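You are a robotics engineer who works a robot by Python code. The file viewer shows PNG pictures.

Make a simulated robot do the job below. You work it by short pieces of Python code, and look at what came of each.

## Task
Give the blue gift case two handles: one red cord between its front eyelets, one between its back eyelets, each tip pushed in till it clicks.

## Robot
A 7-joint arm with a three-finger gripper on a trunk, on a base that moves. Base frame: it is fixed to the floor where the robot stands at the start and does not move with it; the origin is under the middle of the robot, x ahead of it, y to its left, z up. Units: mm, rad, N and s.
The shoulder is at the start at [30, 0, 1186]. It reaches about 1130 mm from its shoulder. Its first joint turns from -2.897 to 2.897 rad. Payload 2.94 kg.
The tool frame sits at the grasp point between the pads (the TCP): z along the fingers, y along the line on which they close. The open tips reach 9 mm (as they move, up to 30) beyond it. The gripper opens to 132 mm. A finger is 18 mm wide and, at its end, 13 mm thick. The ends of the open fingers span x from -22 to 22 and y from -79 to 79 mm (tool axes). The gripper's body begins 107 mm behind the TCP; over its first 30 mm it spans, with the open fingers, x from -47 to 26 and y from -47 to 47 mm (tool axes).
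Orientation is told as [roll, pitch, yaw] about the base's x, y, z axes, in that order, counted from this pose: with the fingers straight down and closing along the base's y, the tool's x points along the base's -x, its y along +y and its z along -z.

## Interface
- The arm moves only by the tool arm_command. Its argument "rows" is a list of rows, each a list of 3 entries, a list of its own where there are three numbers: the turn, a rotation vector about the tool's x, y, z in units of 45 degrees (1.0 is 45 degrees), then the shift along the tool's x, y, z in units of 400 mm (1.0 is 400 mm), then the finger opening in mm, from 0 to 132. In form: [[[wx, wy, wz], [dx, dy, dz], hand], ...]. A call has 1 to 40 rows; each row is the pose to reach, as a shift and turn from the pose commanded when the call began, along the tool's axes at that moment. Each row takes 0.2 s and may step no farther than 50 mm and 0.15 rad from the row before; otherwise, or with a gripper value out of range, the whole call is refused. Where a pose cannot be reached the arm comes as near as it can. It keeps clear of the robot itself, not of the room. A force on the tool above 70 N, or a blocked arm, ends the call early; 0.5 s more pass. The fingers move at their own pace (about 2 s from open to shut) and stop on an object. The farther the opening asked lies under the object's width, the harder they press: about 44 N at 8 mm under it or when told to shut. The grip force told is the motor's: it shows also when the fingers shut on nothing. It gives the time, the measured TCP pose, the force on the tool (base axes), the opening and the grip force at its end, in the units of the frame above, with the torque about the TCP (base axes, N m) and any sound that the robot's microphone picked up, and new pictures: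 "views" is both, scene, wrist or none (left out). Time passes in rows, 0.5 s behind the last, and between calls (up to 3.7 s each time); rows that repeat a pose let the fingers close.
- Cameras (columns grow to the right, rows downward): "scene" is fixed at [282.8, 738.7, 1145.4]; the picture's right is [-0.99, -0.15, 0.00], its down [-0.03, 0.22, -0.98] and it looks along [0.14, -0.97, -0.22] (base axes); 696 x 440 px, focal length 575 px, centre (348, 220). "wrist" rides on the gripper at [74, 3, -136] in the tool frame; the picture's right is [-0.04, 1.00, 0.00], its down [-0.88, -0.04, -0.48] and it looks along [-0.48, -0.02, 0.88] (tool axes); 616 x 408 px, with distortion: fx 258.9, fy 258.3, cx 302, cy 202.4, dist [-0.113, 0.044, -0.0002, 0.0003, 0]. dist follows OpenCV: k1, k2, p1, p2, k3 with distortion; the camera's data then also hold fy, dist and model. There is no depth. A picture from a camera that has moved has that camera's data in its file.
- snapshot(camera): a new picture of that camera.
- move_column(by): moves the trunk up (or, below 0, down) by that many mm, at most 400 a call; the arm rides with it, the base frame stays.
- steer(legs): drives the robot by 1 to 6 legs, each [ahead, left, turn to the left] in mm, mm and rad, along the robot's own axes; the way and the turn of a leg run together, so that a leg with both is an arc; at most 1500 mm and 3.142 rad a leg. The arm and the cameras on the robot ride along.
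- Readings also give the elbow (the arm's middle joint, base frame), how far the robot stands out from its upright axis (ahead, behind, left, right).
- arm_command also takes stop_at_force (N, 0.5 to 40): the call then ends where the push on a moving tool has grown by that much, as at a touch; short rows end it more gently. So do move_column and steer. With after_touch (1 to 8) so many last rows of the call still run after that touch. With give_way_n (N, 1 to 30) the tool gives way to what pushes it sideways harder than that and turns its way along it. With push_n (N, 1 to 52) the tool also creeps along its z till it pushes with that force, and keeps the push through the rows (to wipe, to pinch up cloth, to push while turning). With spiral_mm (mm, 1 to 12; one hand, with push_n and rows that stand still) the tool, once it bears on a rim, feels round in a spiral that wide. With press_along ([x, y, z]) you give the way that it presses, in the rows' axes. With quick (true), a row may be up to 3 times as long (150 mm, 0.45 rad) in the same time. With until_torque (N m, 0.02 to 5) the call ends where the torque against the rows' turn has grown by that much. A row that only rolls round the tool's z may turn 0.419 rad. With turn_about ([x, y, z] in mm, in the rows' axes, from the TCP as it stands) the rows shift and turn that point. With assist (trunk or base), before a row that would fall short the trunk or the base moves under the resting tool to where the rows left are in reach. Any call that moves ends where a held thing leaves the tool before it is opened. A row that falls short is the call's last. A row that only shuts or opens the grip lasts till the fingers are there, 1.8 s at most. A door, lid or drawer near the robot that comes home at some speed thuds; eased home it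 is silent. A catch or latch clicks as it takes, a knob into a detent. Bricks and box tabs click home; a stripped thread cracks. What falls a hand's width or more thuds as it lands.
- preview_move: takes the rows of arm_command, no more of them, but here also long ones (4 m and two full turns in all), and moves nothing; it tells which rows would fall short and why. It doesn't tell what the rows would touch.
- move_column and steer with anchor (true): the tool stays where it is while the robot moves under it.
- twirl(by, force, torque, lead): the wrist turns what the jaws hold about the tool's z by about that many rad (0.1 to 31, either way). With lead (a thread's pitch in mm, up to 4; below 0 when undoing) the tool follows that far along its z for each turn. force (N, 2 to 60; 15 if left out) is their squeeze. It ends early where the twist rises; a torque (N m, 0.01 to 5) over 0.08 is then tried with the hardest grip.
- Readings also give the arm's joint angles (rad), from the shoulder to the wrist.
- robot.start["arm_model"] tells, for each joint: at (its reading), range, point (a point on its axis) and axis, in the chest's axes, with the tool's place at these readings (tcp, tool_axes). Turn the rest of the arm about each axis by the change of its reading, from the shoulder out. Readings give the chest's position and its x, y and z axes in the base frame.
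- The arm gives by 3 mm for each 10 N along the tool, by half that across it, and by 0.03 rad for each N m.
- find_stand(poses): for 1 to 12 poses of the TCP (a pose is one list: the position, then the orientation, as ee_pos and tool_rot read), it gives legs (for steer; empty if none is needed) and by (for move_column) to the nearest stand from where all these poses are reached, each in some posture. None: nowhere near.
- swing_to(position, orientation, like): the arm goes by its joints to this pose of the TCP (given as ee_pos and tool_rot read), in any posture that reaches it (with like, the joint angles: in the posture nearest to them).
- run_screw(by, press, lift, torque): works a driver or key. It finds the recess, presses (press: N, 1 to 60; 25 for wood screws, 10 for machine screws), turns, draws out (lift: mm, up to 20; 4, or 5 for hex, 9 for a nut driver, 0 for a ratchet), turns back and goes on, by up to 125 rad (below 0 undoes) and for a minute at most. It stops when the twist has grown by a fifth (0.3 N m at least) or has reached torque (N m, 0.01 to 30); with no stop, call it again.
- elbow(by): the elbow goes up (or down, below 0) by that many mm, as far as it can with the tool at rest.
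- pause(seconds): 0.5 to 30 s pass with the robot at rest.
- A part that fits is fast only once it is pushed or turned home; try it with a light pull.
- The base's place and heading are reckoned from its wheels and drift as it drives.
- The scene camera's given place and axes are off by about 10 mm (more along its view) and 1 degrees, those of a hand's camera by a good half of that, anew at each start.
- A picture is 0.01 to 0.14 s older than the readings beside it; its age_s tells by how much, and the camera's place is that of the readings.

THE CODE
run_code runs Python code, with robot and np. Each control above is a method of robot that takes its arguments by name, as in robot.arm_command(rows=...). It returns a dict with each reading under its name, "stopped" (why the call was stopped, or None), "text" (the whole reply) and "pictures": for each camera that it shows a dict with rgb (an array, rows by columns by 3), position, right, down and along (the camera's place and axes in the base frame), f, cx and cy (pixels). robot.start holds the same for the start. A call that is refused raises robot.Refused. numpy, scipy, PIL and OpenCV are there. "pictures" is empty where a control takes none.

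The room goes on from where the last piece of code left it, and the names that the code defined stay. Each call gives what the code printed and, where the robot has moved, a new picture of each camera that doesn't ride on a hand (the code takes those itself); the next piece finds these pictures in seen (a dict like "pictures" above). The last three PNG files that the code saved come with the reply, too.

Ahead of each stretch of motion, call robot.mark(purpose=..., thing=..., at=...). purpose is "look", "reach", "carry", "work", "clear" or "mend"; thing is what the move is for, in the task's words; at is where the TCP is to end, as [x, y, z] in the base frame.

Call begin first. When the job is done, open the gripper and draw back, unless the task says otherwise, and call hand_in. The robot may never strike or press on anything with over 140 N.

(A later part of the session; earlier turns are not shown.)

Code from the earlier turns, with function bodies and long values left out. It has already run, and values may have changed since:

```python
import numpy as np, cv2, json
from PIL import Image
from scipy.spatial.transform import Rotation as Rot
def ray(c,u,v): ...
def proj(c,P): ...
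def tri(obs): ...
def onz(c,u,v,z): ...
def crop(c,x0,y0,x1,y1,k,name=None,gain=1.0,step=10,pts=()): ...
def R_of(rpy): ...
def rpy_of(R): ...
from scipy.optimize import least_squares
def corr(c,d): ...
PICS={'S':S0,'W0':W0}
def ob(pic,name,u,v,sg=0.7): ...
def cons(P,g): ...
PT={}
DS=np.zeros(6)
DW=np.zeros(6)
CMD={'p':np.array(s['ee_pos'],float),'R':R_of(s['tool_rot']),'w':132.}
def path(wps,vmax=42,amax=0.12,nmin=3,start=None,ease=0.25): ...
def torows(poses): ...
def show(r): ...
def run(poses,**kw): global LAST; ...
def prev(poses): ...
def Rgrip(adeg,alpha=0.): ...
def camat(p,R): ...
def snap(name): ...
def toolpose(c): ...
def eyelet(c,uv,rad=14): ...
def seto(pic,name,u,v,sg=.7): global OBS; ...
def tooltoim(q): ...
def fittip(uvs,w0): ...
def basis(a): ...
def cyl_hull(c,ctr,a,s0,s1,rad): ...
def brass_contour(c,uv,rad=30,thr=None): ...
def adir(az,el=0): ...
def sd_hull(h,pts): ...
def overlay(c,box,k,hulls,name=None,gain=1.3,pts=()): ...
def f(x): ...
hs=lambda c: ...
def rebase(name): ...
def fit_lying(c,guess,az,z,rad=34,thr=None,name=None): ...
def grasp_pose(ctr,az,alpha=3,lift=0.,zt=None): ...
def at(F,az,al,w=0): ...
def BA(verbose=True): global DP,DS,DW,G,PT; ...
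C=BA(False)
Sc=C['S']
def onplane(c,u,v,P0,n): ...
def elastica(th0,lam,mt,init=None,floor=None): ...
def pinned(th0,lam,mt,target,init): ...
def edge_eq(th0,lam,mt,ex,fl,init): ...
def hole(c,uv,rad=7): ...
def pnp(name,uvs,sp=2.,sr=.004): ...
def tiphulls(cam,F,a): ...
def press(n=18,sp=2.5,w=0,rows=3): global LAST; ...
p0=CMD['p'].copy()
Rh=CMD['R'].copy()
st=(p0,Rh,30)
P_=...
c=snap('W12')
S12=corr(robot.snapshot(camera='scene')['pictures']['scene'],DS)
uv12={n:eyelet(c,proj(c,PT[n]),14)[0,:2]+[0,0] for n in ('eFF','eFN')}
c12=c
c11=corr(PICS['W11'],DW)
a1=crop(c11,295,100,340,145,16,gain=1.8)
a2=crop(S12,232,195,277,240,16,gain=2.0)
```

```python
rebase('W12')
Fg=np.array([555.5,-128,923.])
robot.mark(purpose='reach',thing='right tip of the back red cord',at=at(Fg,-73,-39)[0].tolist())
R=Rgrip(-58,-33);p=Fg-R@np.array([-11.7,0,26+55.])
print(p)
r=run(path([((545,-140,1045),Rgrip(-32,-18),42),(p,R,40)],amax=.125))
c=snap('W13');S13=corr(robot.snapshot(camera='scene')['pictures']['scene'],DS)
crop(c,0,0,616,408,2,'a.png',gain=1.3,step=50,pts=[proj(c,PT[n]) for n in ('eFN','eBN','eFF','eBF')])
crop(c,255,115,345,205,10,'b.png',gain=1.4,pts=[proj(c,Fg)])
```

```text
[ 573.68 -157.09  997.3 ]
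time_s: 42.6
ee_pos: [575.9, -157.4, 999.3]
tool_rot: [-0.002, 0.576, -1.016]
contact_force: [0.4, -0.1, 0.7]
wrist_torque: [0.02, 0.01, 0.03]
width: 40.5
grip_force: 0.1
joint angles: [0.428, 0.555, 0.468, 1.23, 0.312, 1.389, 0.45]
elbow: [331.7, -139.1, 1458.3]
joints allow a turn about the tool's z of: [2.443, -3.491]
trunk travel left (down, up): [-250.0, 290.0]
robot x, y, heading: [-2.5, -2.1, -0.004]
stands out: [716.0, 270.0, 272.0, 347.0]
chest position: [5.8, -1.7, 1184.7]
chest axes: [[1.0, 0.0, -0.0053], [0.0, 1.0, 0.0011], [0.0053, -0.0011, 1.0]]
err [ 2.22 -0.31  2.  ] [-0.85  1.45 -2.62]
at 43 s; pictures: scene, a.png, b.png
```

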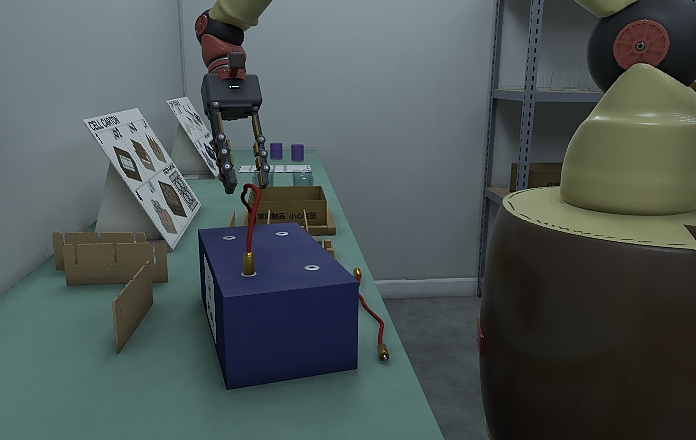

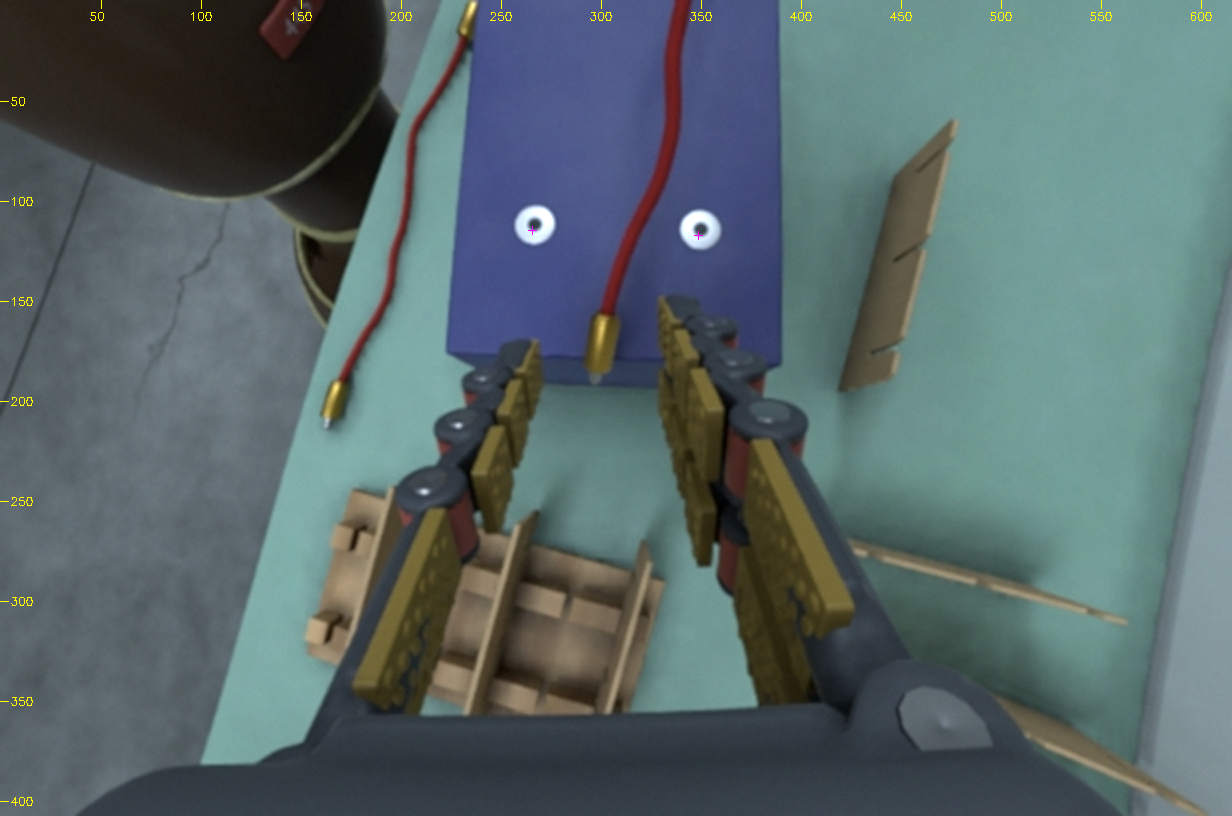

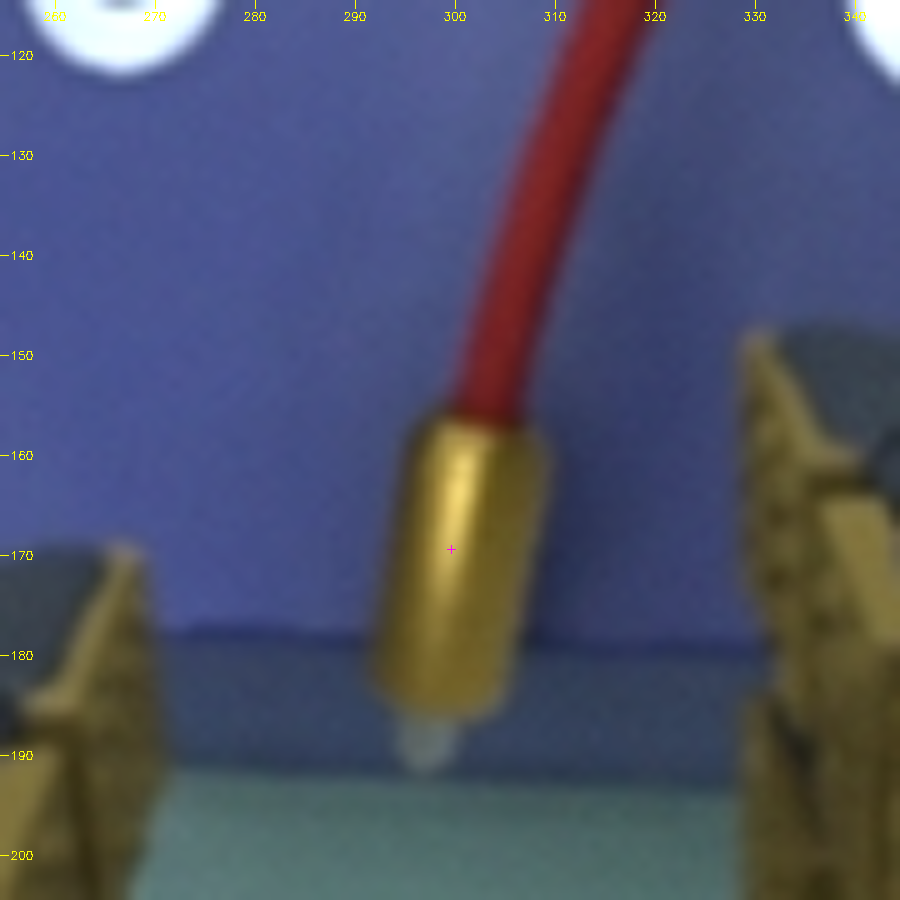

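```python
uvs={'eFF':hole(c,(266.7,111.5))[0],'eBF':hole(c,(349.7,114))[0],'cFF':np.array([223,176,1.]),'cBF':np.array([390,181.3,1.])};print(uvs)
cc,pwd,Rw=pnp('W13',uvs)
c11,_,_=pnp('W11',{'eFN':hole(c11,(406.5,202))[0],'eFF':hole(c11,(349.5,141))[0],'eBF':hole(c11,(289,145.5))[0]})
k13=brass_contour(cc,(300,171))
e0,e1=PT['cFF'],PT['cBF'];ed=(e1-e0)/np.linalg.norm(e1-e0)
def f(x):
    F=x[:3];a=adir(x[3],x[4]);n=np.cross(a,ed);n/=np.linalg.norm(n);n*=np.sign(n[2])
    h=cyl_hull(c11,F,a,-12,12,5.9)
    return np.concatenate([sd_hull(cyl_hull(cc,F,a,-12,12,5.9),k13)/.5/3,[((F-e0)@n-6)/.6],(proj(c11,F-12*a)-[316.5,118.7])/.6,[(h[:,1].max()-130.3)/.6,(proj(c11,F+12*a)[0]-316.9)/.6],(proj(cc,F+19*a)-[297,188.7])/.7])
so=least_squares(f,[*Fg,-70,-42],diff_step=1e-4);x=so.x;print(x,np.sqrt(np.diag(np.linalg.inv(so.jac.T@so.jac))),so.fun[-7:],np.std(so.fun[:-7])*1.5)
F2=x[:3];a2=adir(x[3],x[4])
Image.fromarray(np.hstack([overlay(cc,(275,145,325,200),14,tiphulls(cc,F2,a2)),overlay(c11,(295,95,345,150),14,tiphulls(c11,F2,a2),gain=1.8)])).save('a.png')
```

```text
{'eFF': array([266.87, 111.75]), 'eBF': array([350.01, 114.26]), 'cFF': array([223., 176.,   1.]), 'cBF': array([390. , 181.3,   1. ])}
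pnp d [-1.02  2.13  0.08] [-2.31 -1.31  0.75] res [ 0.23 -0.12 -0.23  0.14 -0.55  0.14  0.31  0.32] tool at [ 574.7  -159.64  999.  ] read [ 574.54 -156.88  999.25]
pnp d [ 0.3   1.7  -1.13] [-0.76  0.04  3.51] res [ 0.01  0.13  0.46  0.79 -0.43 -0.85] tool at [483.14 116.38 936.04] read [484.07 114.75 937.1 ]
[ 557.35 -132.68  925.29  -74.17  -45.35] [0.19 0.26 0.5  1.55 2.04] [ 0.42 -1.23  0.07  1.23 -0.41  0.48 -1.08] 0.245053150420453
at 43 s; pictures: a.png
```

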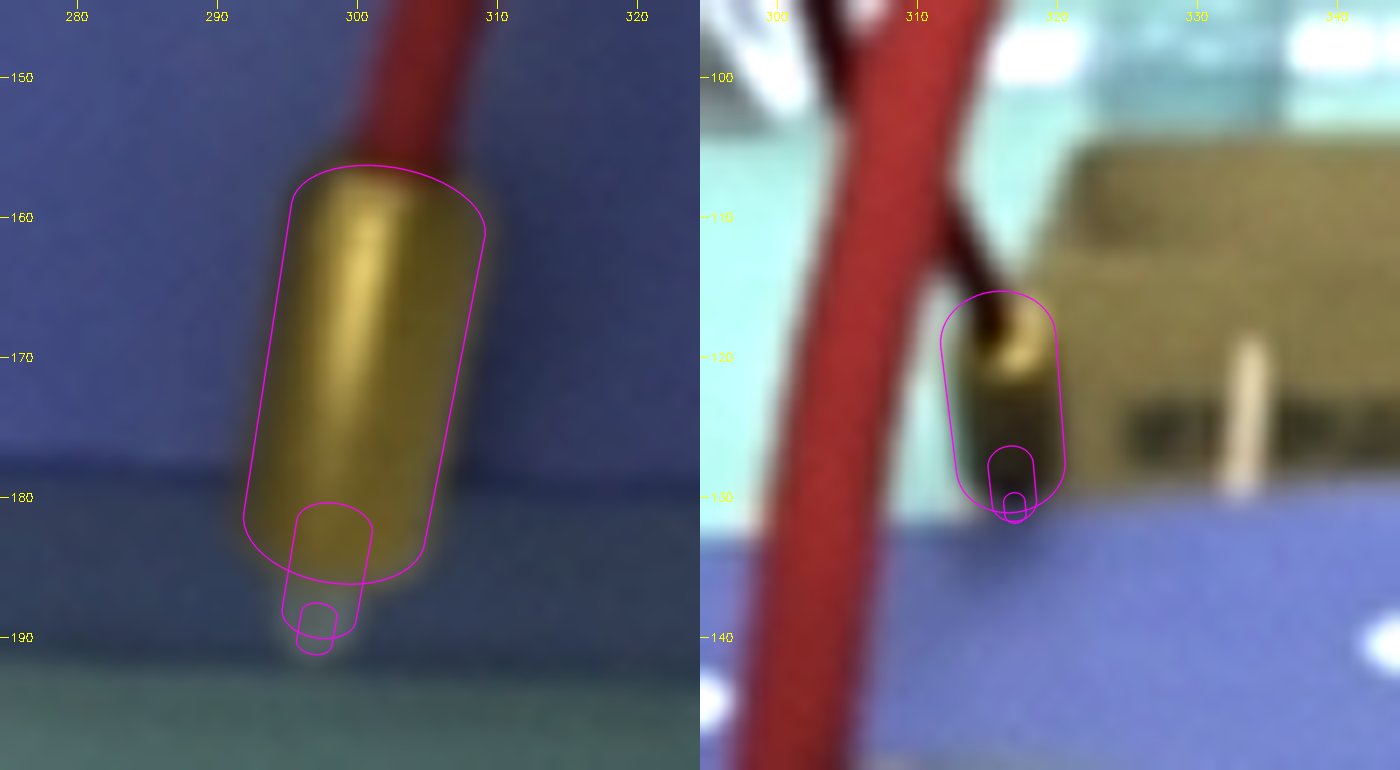

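```python
CMD['p'],CMD['R']=pwd.copy(),Rw.copy()
FT=np.array([-11.7,0,25.])
pg,Rg,_=at(F2,-74,-45.3+5)
r=run(path([(pg-Rg[:,2]*22,Rgrip(-72,-39.5),34),(pg,Rg,28)],vmax=14,amax=.08))
c=snap('W14')
uvs={n:hole(c,proj(c,PT[n])+[0,-2.5],9)[0] for n in ('eFF','eBF')};print(uvs)
cc,pwd,Rw=pnp('W14',uvs)
print('F in tool',Rw.T@(F2-pwd),Rw.T@a2)
crop(cc,0,0,616,408,2,'a.png',gain=1.3,step=50,pts=[proj(cc,PT[n]) for n in ('eFN','eBN','eFF','eBF','cFF','cBF')])
overlay(cc,(260,150,345,240),10,tiphulls(cc,F2,a2),'b.png',gain=1.4)
```

```text
time_s: 45.0
ee_pos: [558.0, -139.3, 952.0]
tool_rot: [-0.004, 0.701, -1.292]
contact_force: [0.4, -1.2, -0.5]
wrist_torque: [-0.01, -0.01, -0.01]
width: 31.7
grip_force: 0.9
joint angles: [0.485, 0.567, 0.534, 1.302, 0.501, 1.3, 0.525]
elbow: [328.1, -158.5, 1439.7]
joints allow a turn about the tool's z of: [2.443, -3.491]
trunk travel left (down, up): [-250.0, 290.0]
robot x, y, heading: [-2.5, -2.1, -0.004]
stands out: [671.0, 270.0, 272.0, 371.0]
chest position: [5.6, -1.9, 1184.7]
chest axes: [[1.0, 0.0, -0.0051], [0.0, 1.0, 0.0013], [0.0051, -0.0013, 1.0]]
err [-1.35  0.34  0.07] [-3.12  2.28  2.13]
{'eFF': array([241.15, 139.98]), 'eBF': array([338.76, 117.4 ])}
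pnp d [-0.71  1.63  0.83] [-1.54 -0.61 -0.17] res [ 0.04  0.02 -0.08  0.08] tool at [ 559.09 -139.66  951.28] read [ 559.52 -137.84  952.44]
F in tool [-11.23   0.26  24.52] [-1.   -0.    0.09]
at 45 s; pictures: scene, a.png, b.png
```

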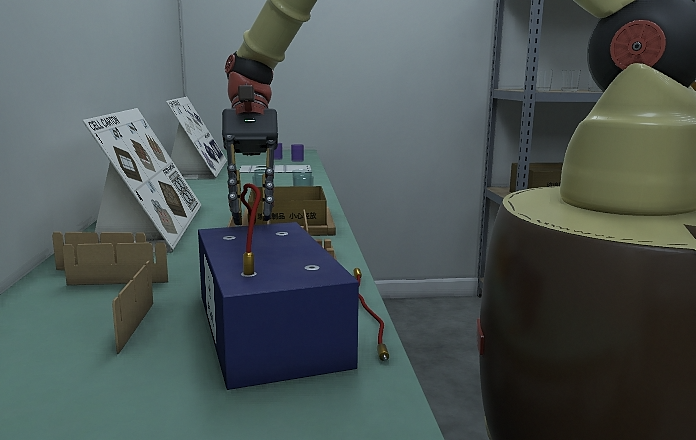

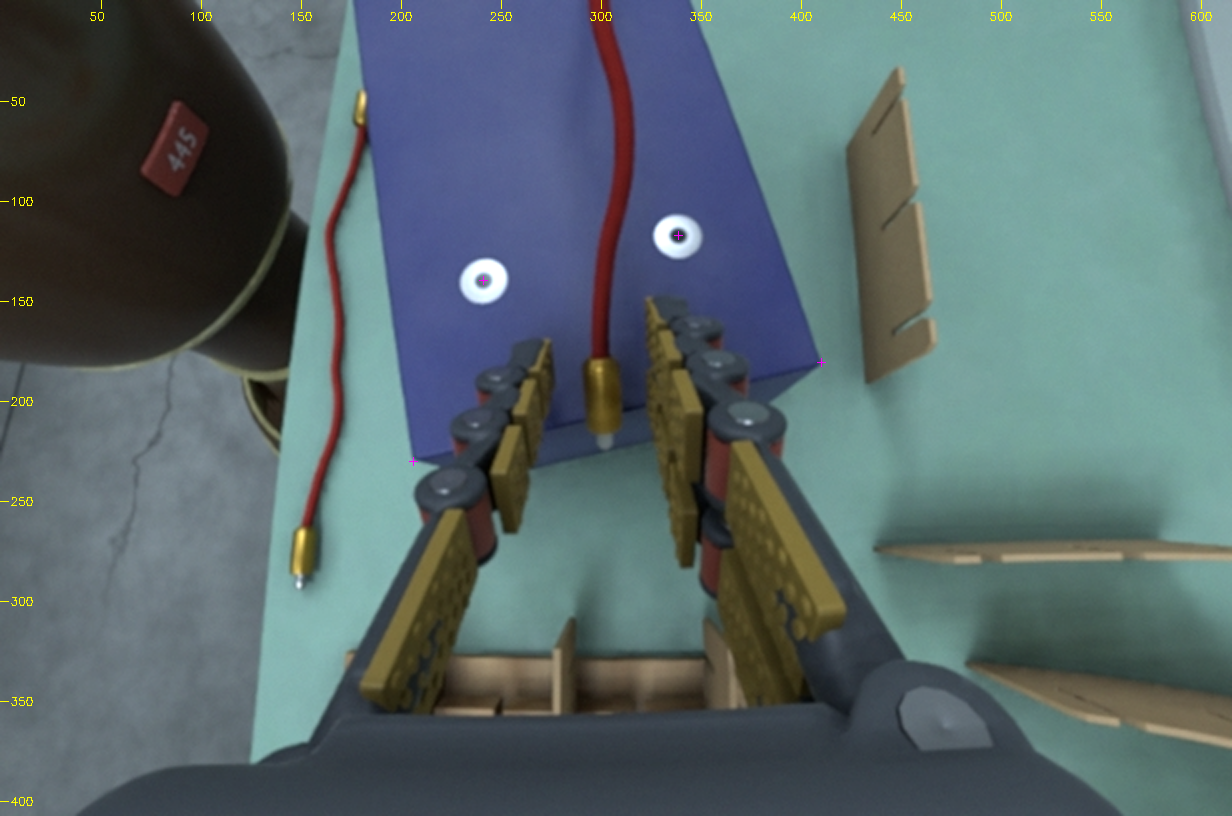

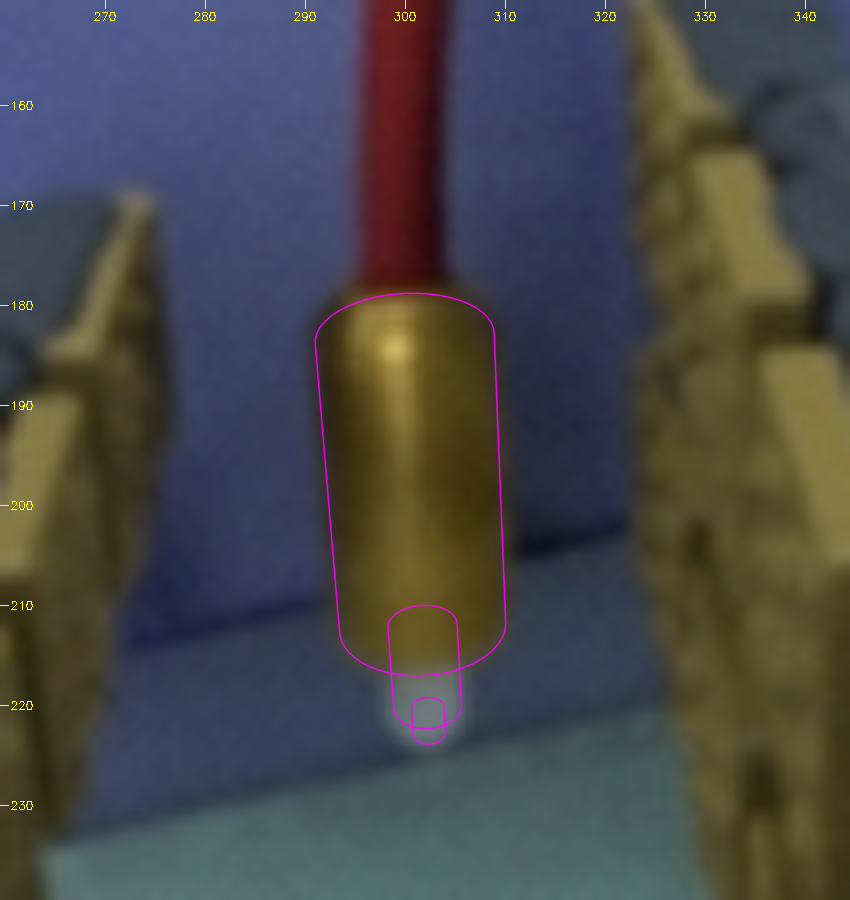

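```python
CMD['p'],CMD['R']=pwd.copy(),Rw.copy()
p=pwd+Rw@[0.7,0.2,0]
r=run([(p,Rw,22),(p,Rw,0),(p,Rw,0)])
c=snap('W15');CT=camat(np.zeros(3),np.eye(3));CT['rgb']=c['rgb']
AT=np.array([-np.cos(np.radians(5)),0,np.sin(np.radians(5))]);FT=np.array([-11.7,0,24.5])
overlay(CT,(260,150,345,240),10,tiphulls(CT,FT,AT),'b.png',gain=1.5)
```

```text
time_s: 46.6
ee_pos: [557.7, -138.8, 952.0]
tool_rot: [-0.008, 0.705, -1.293]
contact_force: [-0.7, -0.1, 0.4]
mean force: [-0.07, 0.1, -0.3]
wrist_torque: [0.0, 0.01, -0.01]
width: 12.7
grip_force: 44.2
joint angles: [0.485, 0.567, 0.534, 1.302, 0.501, 1.302, 0.527]
elbow: [328.1, -158.5, 1439.7]
joints allow a turn about the tool's z of: [2.443, -3.491]
trunk travel left (down, up): [-250.0, 290.0]
robot x, y, heading: [-2.5, -2.1, -0.004]
stands out: [672.0, 270.0, 272.0, 371.0]
chest position: [5.6, -2.0, 1184.7]
chest axes: [[1.0, 0.0, -0.0052], [0.0, 1.0, 0.0013], [0.0052, -0.0013, 1.0]]
err [-1.44  0.29  0.27] [3.7  7.14 4.28]
at 47 s; pictures: scene, b.png
```

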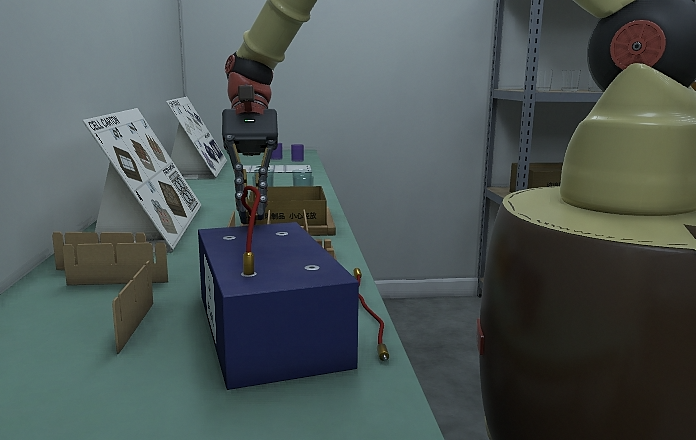

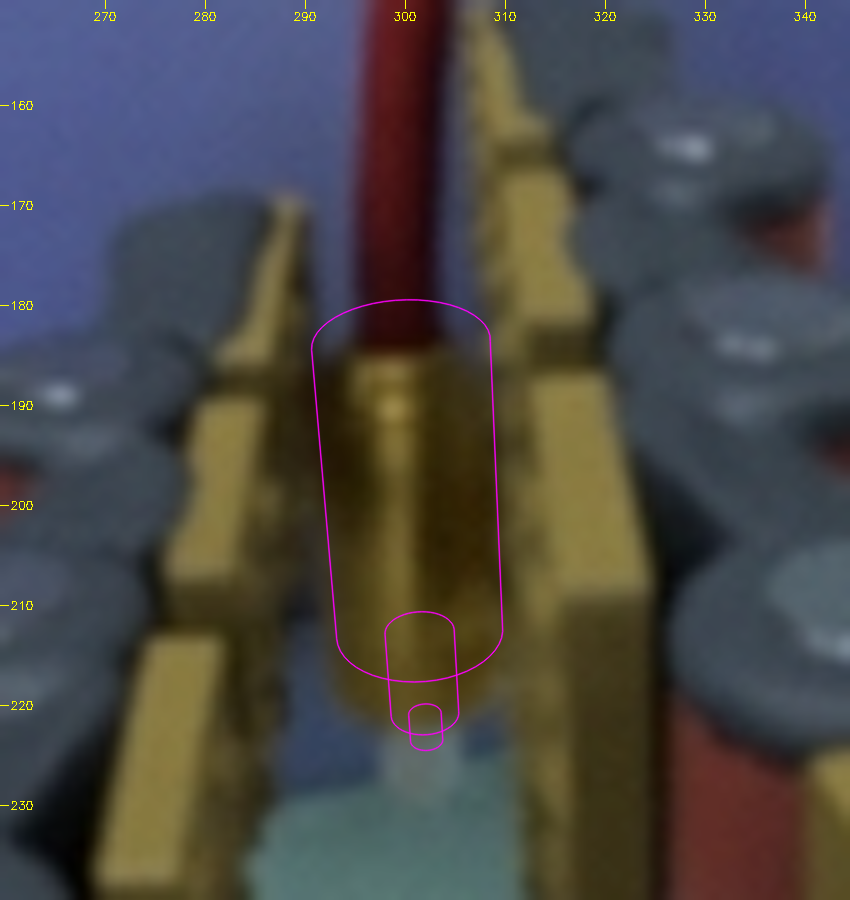

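```python
FT=np.array([-15.4,0,24.8]);E2=PT['eBF'].copy()
Fnow=CMD['p']+CMD['R']@FT;print(Fnow)
robot.mark(purpose='carry',thing='back red cord, right tip to the back right eyelet',at=at((E2[0],E2[1],925),-68,-85)[0].tolist())
wps=[at(Fnow+[1,3,22],-73,-47),at((566,-88,962),-70,-70),at((E2[0],E2[1],E2[2]+22+13),-68,-85)]
P_=path(wps,vmax=16,amax=.09,ease=.25);print(len(P_))
r=run(P_)
c=snap('W16');S16=corr(robot.snapshot(camera='scene')['pictures']['scene'],DS)
crop(c,0,0,616,408,2,'a.png',gain=1.3,step=50,pts=[proj(c,PT[n]) for n in ('eFN','eBN','eFF','eBF')])
CT['rgb']=c['rgb'];p_,R_=toolpose(PICS['W16'])
Image.fromarray(np.hstack([overlay(CT,(265,165,340,255),10,tiphulls(CT,FT,AT),gain=1.4),overlay(S16,(200,185,260,245),15,tiphulls(S16,p_+R_@FT,R_@AT),gain=1.8)])).save('b.png')
```

```text
[ 557.98 -135.07  922.84]
11
time_s: 49.3
ee_pos: [578.1, -79.4, 966.9]
tool_rot: [-0.052, 1.483, -1.237]
contact_force: [0.8, -1.3, -0.2]
wrist_torque: [0.01, 0.04, 0.03]
width: 12.7
grip_force: 43.9
joint angles: [0.468, 1.052, 0.398, 0.986, 0.803, 2.002, 0.487]
elbow: [407.6, -192.5, 1283.4]
joints allow a turn about the tool's z of: [2.443, -3.491]
trunk travel left (down, up): [-250.0, 290.0]
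robot x, y, heading: [-2.5, -2.1, -0.004]
stands out: [743.0, 270.0, 271.0, 388.0]
chest position: [7.2, -1.9, 1185.4]
chest axes: [[1.0, 0.0, -0.006], [0.0, 1.0, 0.0015], [0.006, -0.0015, 1.0]]
err [-0.55  1.13  1.21] [-2.09  4.07  1.62]
at 49 s; pictures: scene, a.png, b.png
```

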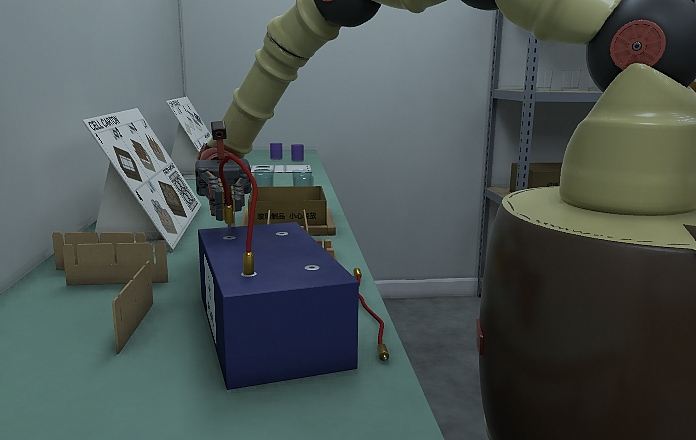

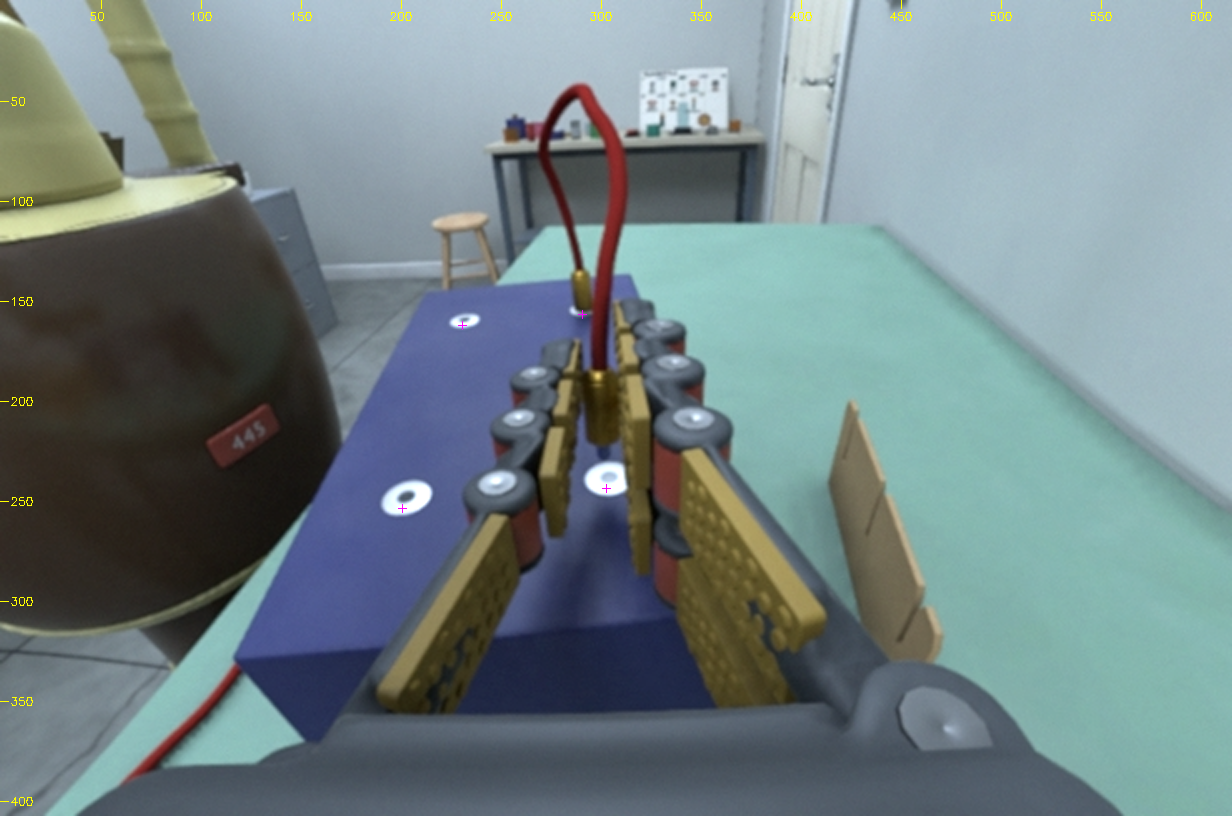

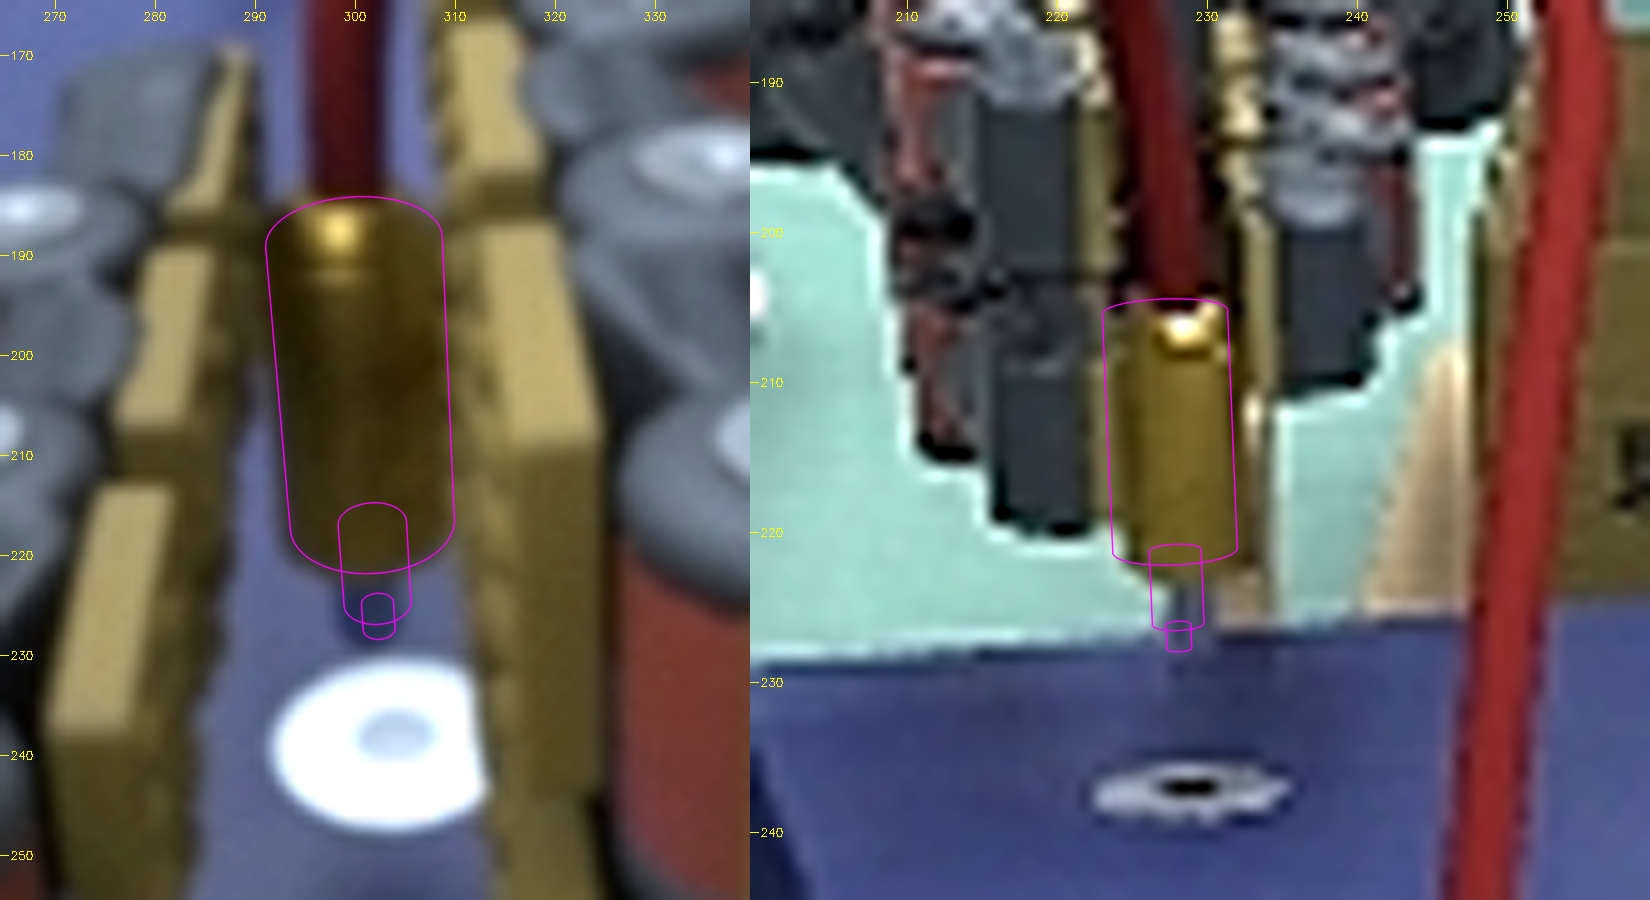

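```python
uvs={'eBF':hole(c,(304,238))[0],'eFF':hole(c,(203,247.5))[0],'eFN':hole(c,(232,159.5),6)[0]};print(uvs)
Image.fromarray(np.hstack([crop(c,105,230,235,345,6,gain=1.4),crop(c,200,125,330,240,6,gain=1.4)])).save('a.png')
uvs.update(cFF=np.array([117.3,329,1.]),cFN=np.array([213,146.3,1.]),cBN=np.array([315,136.7,1.]))
cc,pwd,Rw=pnp('W16',uvs,sp=3)
PIN=FT+AT*22
print('eyelet in tool',Rw.T@(PT['eBF']-pwd),'pin',PIN,'down in tool',Rw.T@[0,0,-1],'d',PT['eBF']-(pwd+Rw@PIN))
overlay(S16,(200,185,260,245),15,tiphulls(S16,pwd+Rw@FT,Rw@AT),'b.png',gain=1.8,pts=[proj(S16,pwd+Rw@np.array(q)) for q in ([-22,6.3,29.3],[-22,18,29.3],[-9,-6.3,29.3],[-9,-18,29.3])])
```

```text
{'eBF': array([304.01, 238.  ]), 'eFF': array([202.61, 247.94]), 'eFN': array([231.78, 159.3 ])}
pnp d [-0.71  3.71 -2.01] [-2.55 -0.67  1.32] res [-0.18  0.28  0.63 -0.22  0.39  0.24 -1.14 -0.   -0.73 -0.42 -0.87 -0.22] tool at [578.98 -82.6  965.31] read [578.37 -78.6  967.59]
eyelet in tool [-49.69   0.62  29.89] pin [-37.32   0.    26.72] down in tool [-1.    0.    0.09] d [ -0.24   2.14 -12.61]
at 49 s; pictures: a.png, b.png
```

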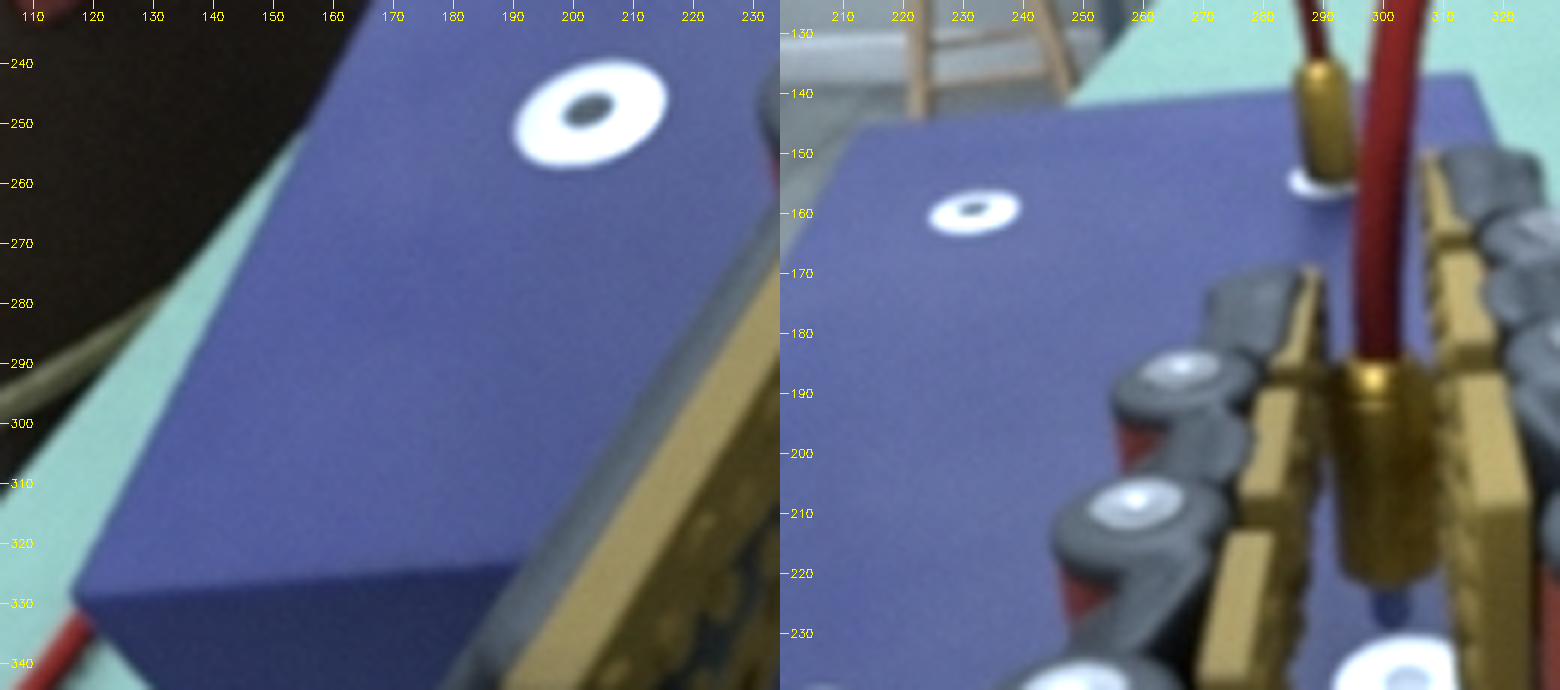

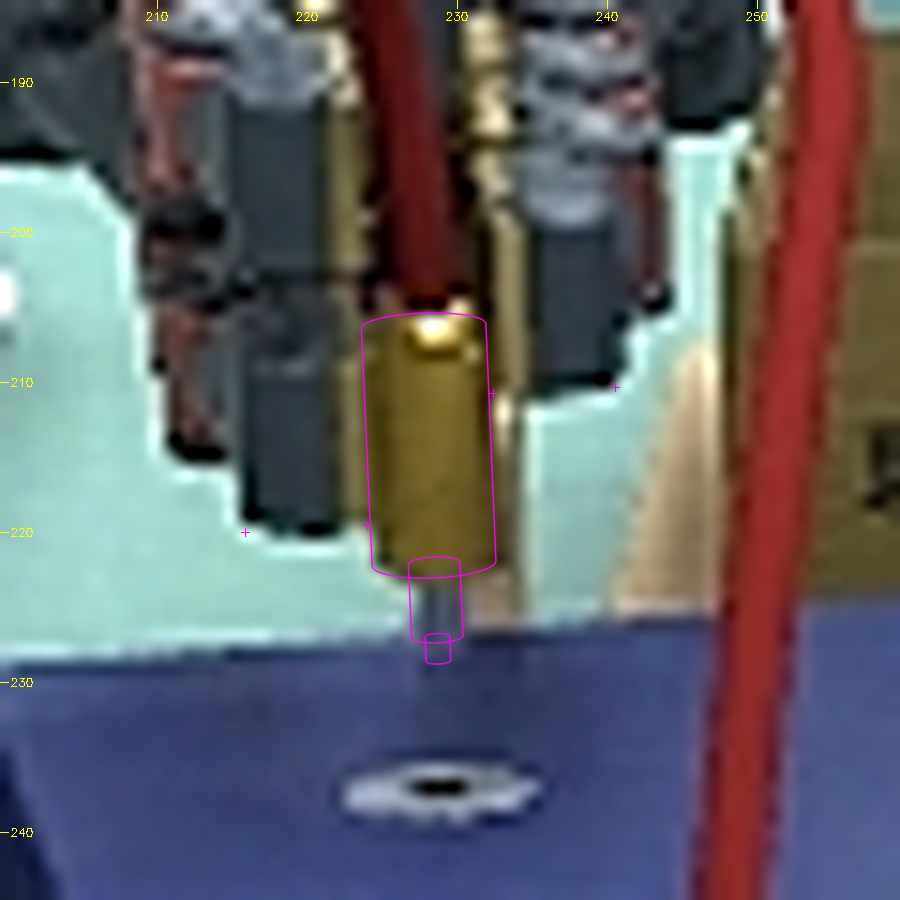

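```python
CMD['p'],CMD['R']=pwd.copy(),Rw.copy()
PIN=np.array([-37.6,-0.5,26.2]);pin0=pwd+Rw@PIN;d=E2-pin0;print(d)
robot.mark(purpose='work',thing='push the back cord\'s right tip into the back right eyelet',at=(pwd+d+[0,0,-10]).tolist())
def lower(pin0,d,Rw,PIN,dyaw=0,extra=12):
    h=-d[2];zs=list(np.linspace(0,h-3,5)[1:])+list(np.arange(h-1.5,h+extra,1.5));out=[]
    for z in zs:
        k=min(1,z/(h-3));R=Rot.from_euler('z',dyaw*k,degrees=True).as_matrix()@Rw
        out.append((pin0+[d[0]*k,d[1]*k,-z]-R@PIN,R,0))
    return out
P_=lower(pin0,d,Rw,PIN,dyaw=-5);prev(P_)
r=run(P_,stop_at_force=5)
c=snap('W17');S17=corr(robot.snapshot(camera='scene')['pictures']['scene'],DS)
Image.fromarray(np.hstack([crop(c,265,165,340,255,10,gain=1.4),crop(S17,200,190,260,250,15,gain=1.8)])).save('b.png')
```

```text
[  0.02   2.83 -12.38]
every row is in reach
time_s: 51.9
ee_pos: [577.4, -76.5, 949.6]
tool_rot: [0.019, 1.486, -1.252]
contact_force: [0.9, 2.0, -2.7]
wrist_torque: [-0.03, -0.04, -0.03]
width: 12.7
grip_force: 44.2
joint angles: [0.489, 1.038, 0.428, 1.025, 0.848, 1.939, 0.466]
elbow: [400.0, -197.2, 1281.7]
joints allow a turn about the tool's z of: [2.443, -3.491]
trunk travel left (down, up): [-250.0, 290.0]
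robot x, y, heading: [-2.5, -2.1, -0.004]
stands out: [718.0, 270.0, 271.0, 391.0]
chest position: [7.5, -1.9, 1185.3]
chest axes: [[1.0, 0.0, -0.0062], [0.0, 1.0, 0.0015], [0.0062, -0.0015, 1.0]]
stopped in row 11: the force on the tool changed by as much as was asked; the commanded pose now lies on the row's line, as far along as the tool got
err [0.26 3.99 7.16] [ 4.62 -4.41  5.3 ]
at 52 s; pictures: scene, b.png
```

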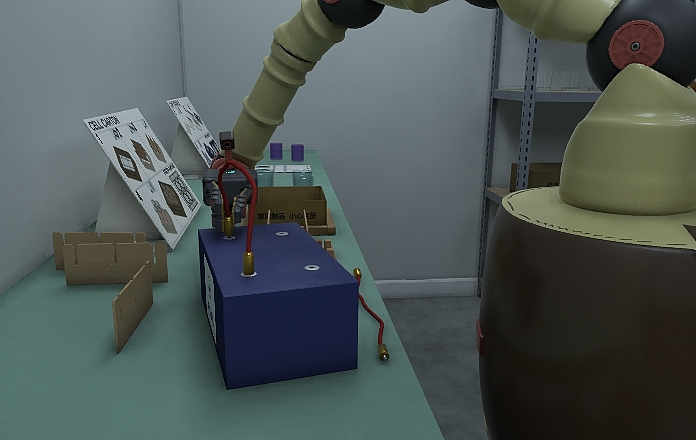

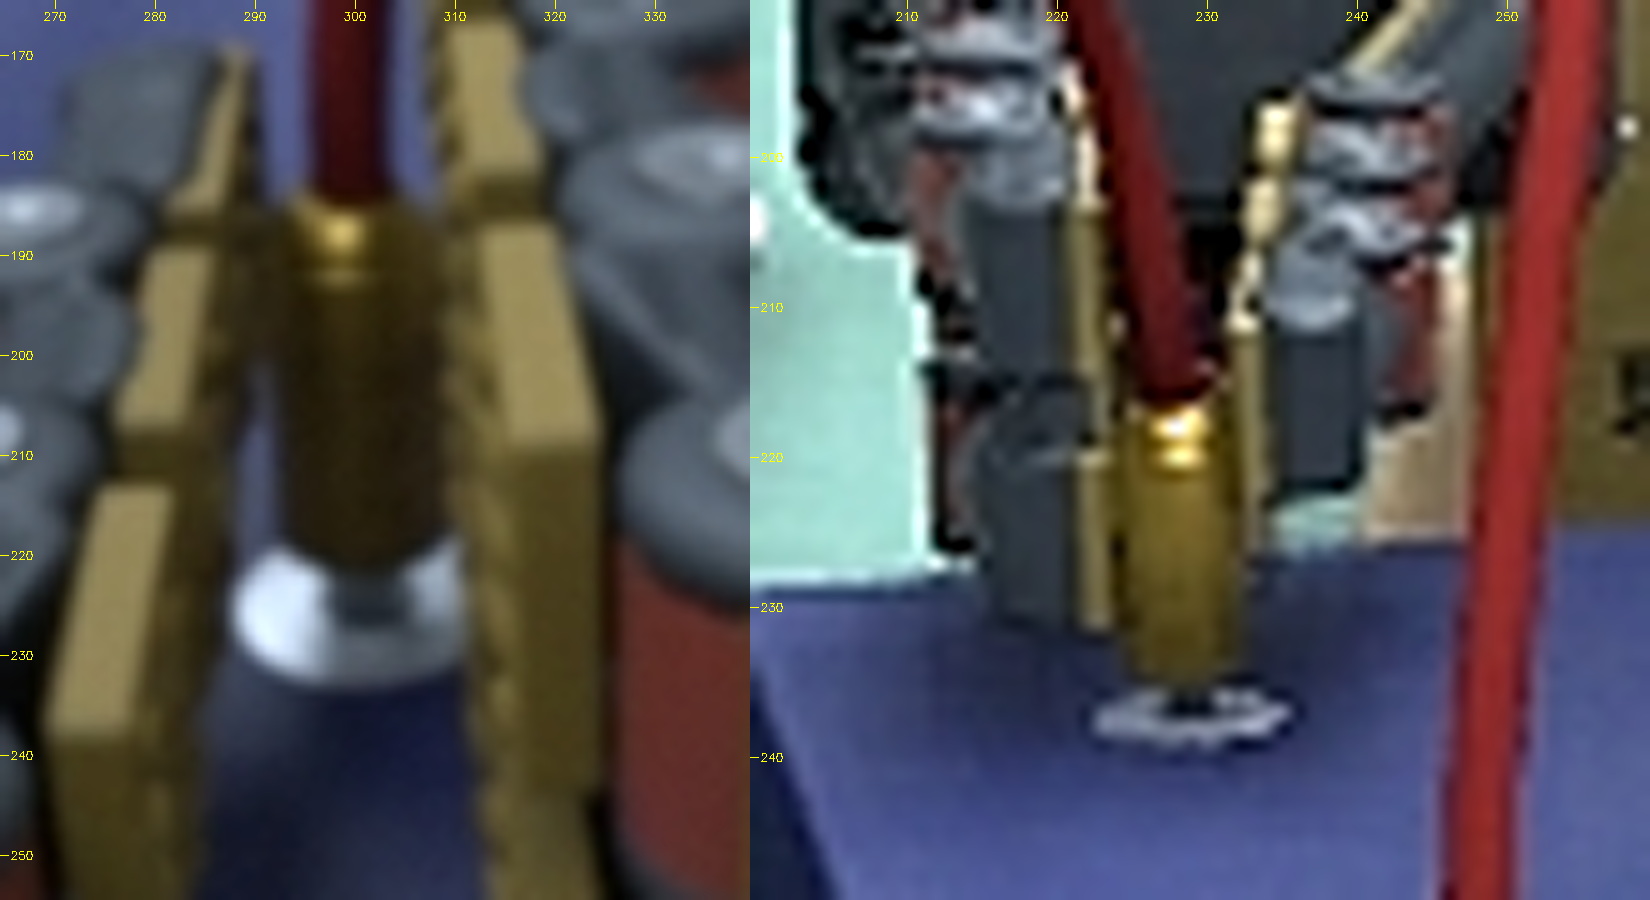

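```python
rebase('W17')
r=press(18,1.5)
c=snap('W18');S18=corr(robot.snapshot(camera='scene')['pictures']['scene'],DS)
Image.fromarray(np.hstack([crop(c,265,165,340,255,10,gain=1.4),crop(S18,200,190,260,250,15,gain=1.8)])).save('b.png')
```

```text
time_s: 60.8
ee_pos: [578.1, -80.4, 942.7]
tool_rot: [-0.43, 1.551, -1.713]
contact_force: [-1.1, -0.9, -1.2]
mean force: [1.15, 0.8, 7.83]
wrist_torque: [-0.02, 0.0, -0.01]
width: 12.7
grip_force: 44.2
joint angles: [0.496, 1.093, 0.417, 0.998, 0.885, 1.983, 0.478]
elbow: [401.5, -200.7, 1260.1]
joints allow a turn about the tool's z of: [2.443, -3.491]
the tool went since the first touch: [0.9, -2.2, -6.5]
trunk travel left (down, up): [-250.0, 290.0]
robot x, y, heading: [-2.5, -2.1, -0.004]
stands out: [714.0, 270.0, 271.0, 394.0]
chest position: [7.1, -2.2, 1185.2]
chest axes: [[1.0, 0.0001, -0.0059], [-0.0001, 1.0, 0.0018], [0.0059, -0.0018, 1.0]]
heard: snap
stopped in row 3: it sank and bears again, or is held from two sides; the commanded pose is now the measured one
at 61 s; pictures: scene, b.png
```

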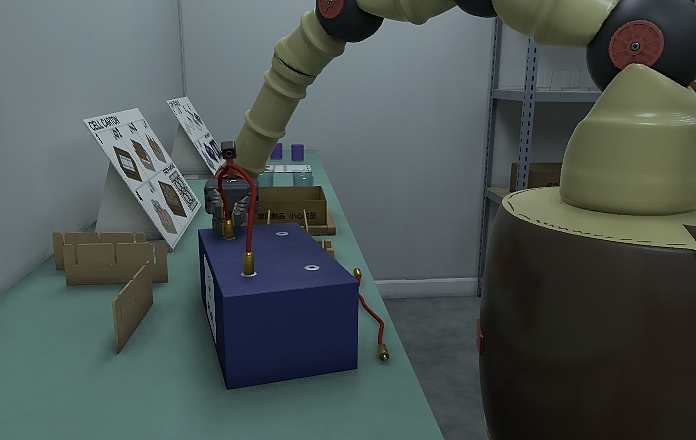

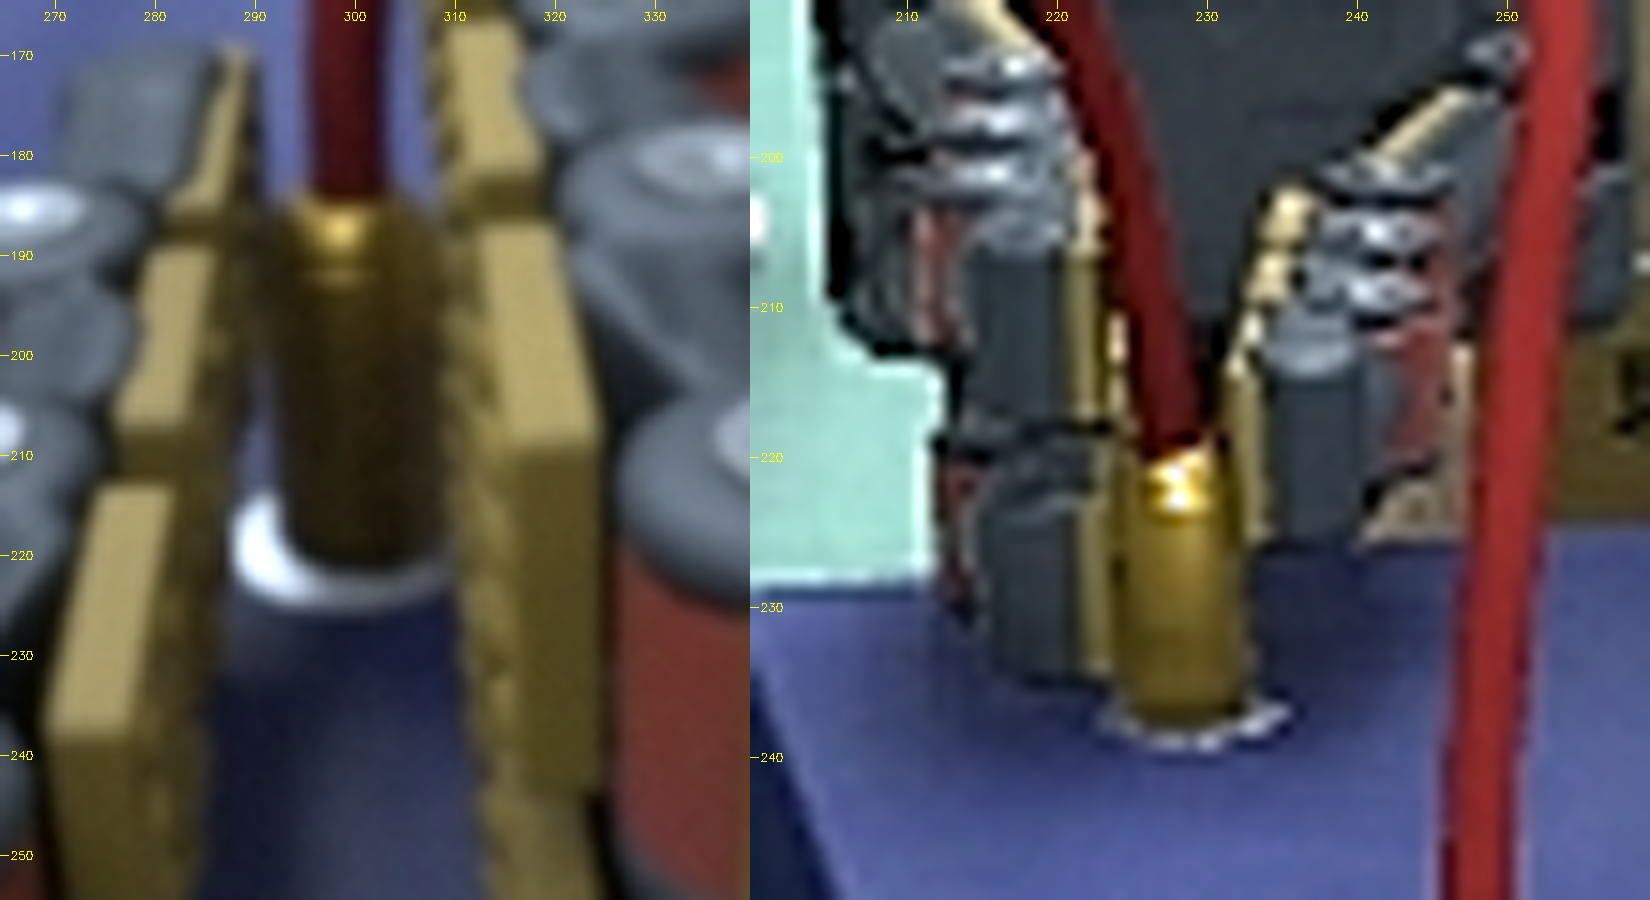

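```python
rebase('W18')
p0=CMD['p'].copy();Rh=CMD['R'].copy()
r=run([(p0+[0,0,.6*i],Rh,0) for i in range(1,7)],stop_at_force=3.5)
c=snap('W19');print(toolpose(PICS['W19'])[0]-p0)
Image.fromarray(np.hstack([crop(corr(PICS['W18'],DW),190,195,330,255,5,gain=1.4),crop(c,190,195,330,255,5,gain=1.4)])).save('a.png')
print('rack tops',tri([(Sc,303.7,209.7),(C['W0'],289.5,240.5),(c12,69,148)]),tri([(Sc,268.7,209.5),(C['W0'],301,269.3),(c12,94.5,194)]),tri([(C['W0'],383.5,217.3),(c12,194,116.5)]))
c14=corr(PICS['W14'],DW)
ctrF,azF=fit_lying(c14,PT['fF0'],-77,804.8,rad=24,name='b.png')
ctrF,azF=fit_lying(corr(PICS['W13'],DW),PT['fF0'],-77,804.8,rad=20)
ctrF,azF=fit_lying(c12,PT['fF0'],-77,804.8,rad=20)
```

```text
time_s: 62.2
ee_pos: [578.0, -80.4, 942.8]
tool_rot: [-0.318, 1.551, -1.602]
contact_force: [-0.5, 0.3, -2.8]
wrist_torque: [-0.07, -0.01, 0.01]
width: 12.7
grip_force: 44.0
joint angles: [0.497, 1.093, 0.417, 1.0, 0.885, 1.983, 0.475]
elbow: [402.8, -203.4, 1261.1]
joints allow a turn about the tool's z of: [2.443, -3.491]
trunk travel left (down, up): [-250.0, 290.0]
robot x, y, heading: [-2.5, -2.1, -0.004]
stands out: [714.0, 270.0, 271.0, 394.0]
chest position: [7.3, -2.0, 1185.3]
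chest axes: [[1.0, 0.0, -0.0061], [0.0, 1.0, 0.0016], [0.0061, -0.0016, 1.0]]
stopped in row 4: the force on the tool changed by as much as was asked; the commanded pose now lies on the row's line, as far along as the tool got
err [ 0.77 -1.24 -3.41] [-2.53 -2.72  3.33]
[-0.16  0.2   0.4 ]
rack tops (array([ 530.67, -410.4 ,  876.6 ]), [array([0.1, 0.3]), array([ 0.4, -0.2]), array([-1. ,  0.5])]) (array([ 600.31, -393.27,  877.24]), [array([0.4, 0.7]), array([ 0.6, -0.1]), array([-1.2,  0.9])]) (array([ 494.53, -236.65,  856.69]), [array([ 2.9, -4.5]), array([-4. ,  5.7])])
lying [ 397.09 -236.12  804.8 ] az -77.4 L 25.8 r 5.79 rms 0.30
lying [ 397.38 -235.09  804.8 ] az -75.7 L 25.6 r 5.67 rms 0.30
lying [ 396.82 -236.6   804.8 ] az -77.1 L 24.5 r 5.40 rms 0.22
at 62 s; pictures: scene, a.png, b.png
```

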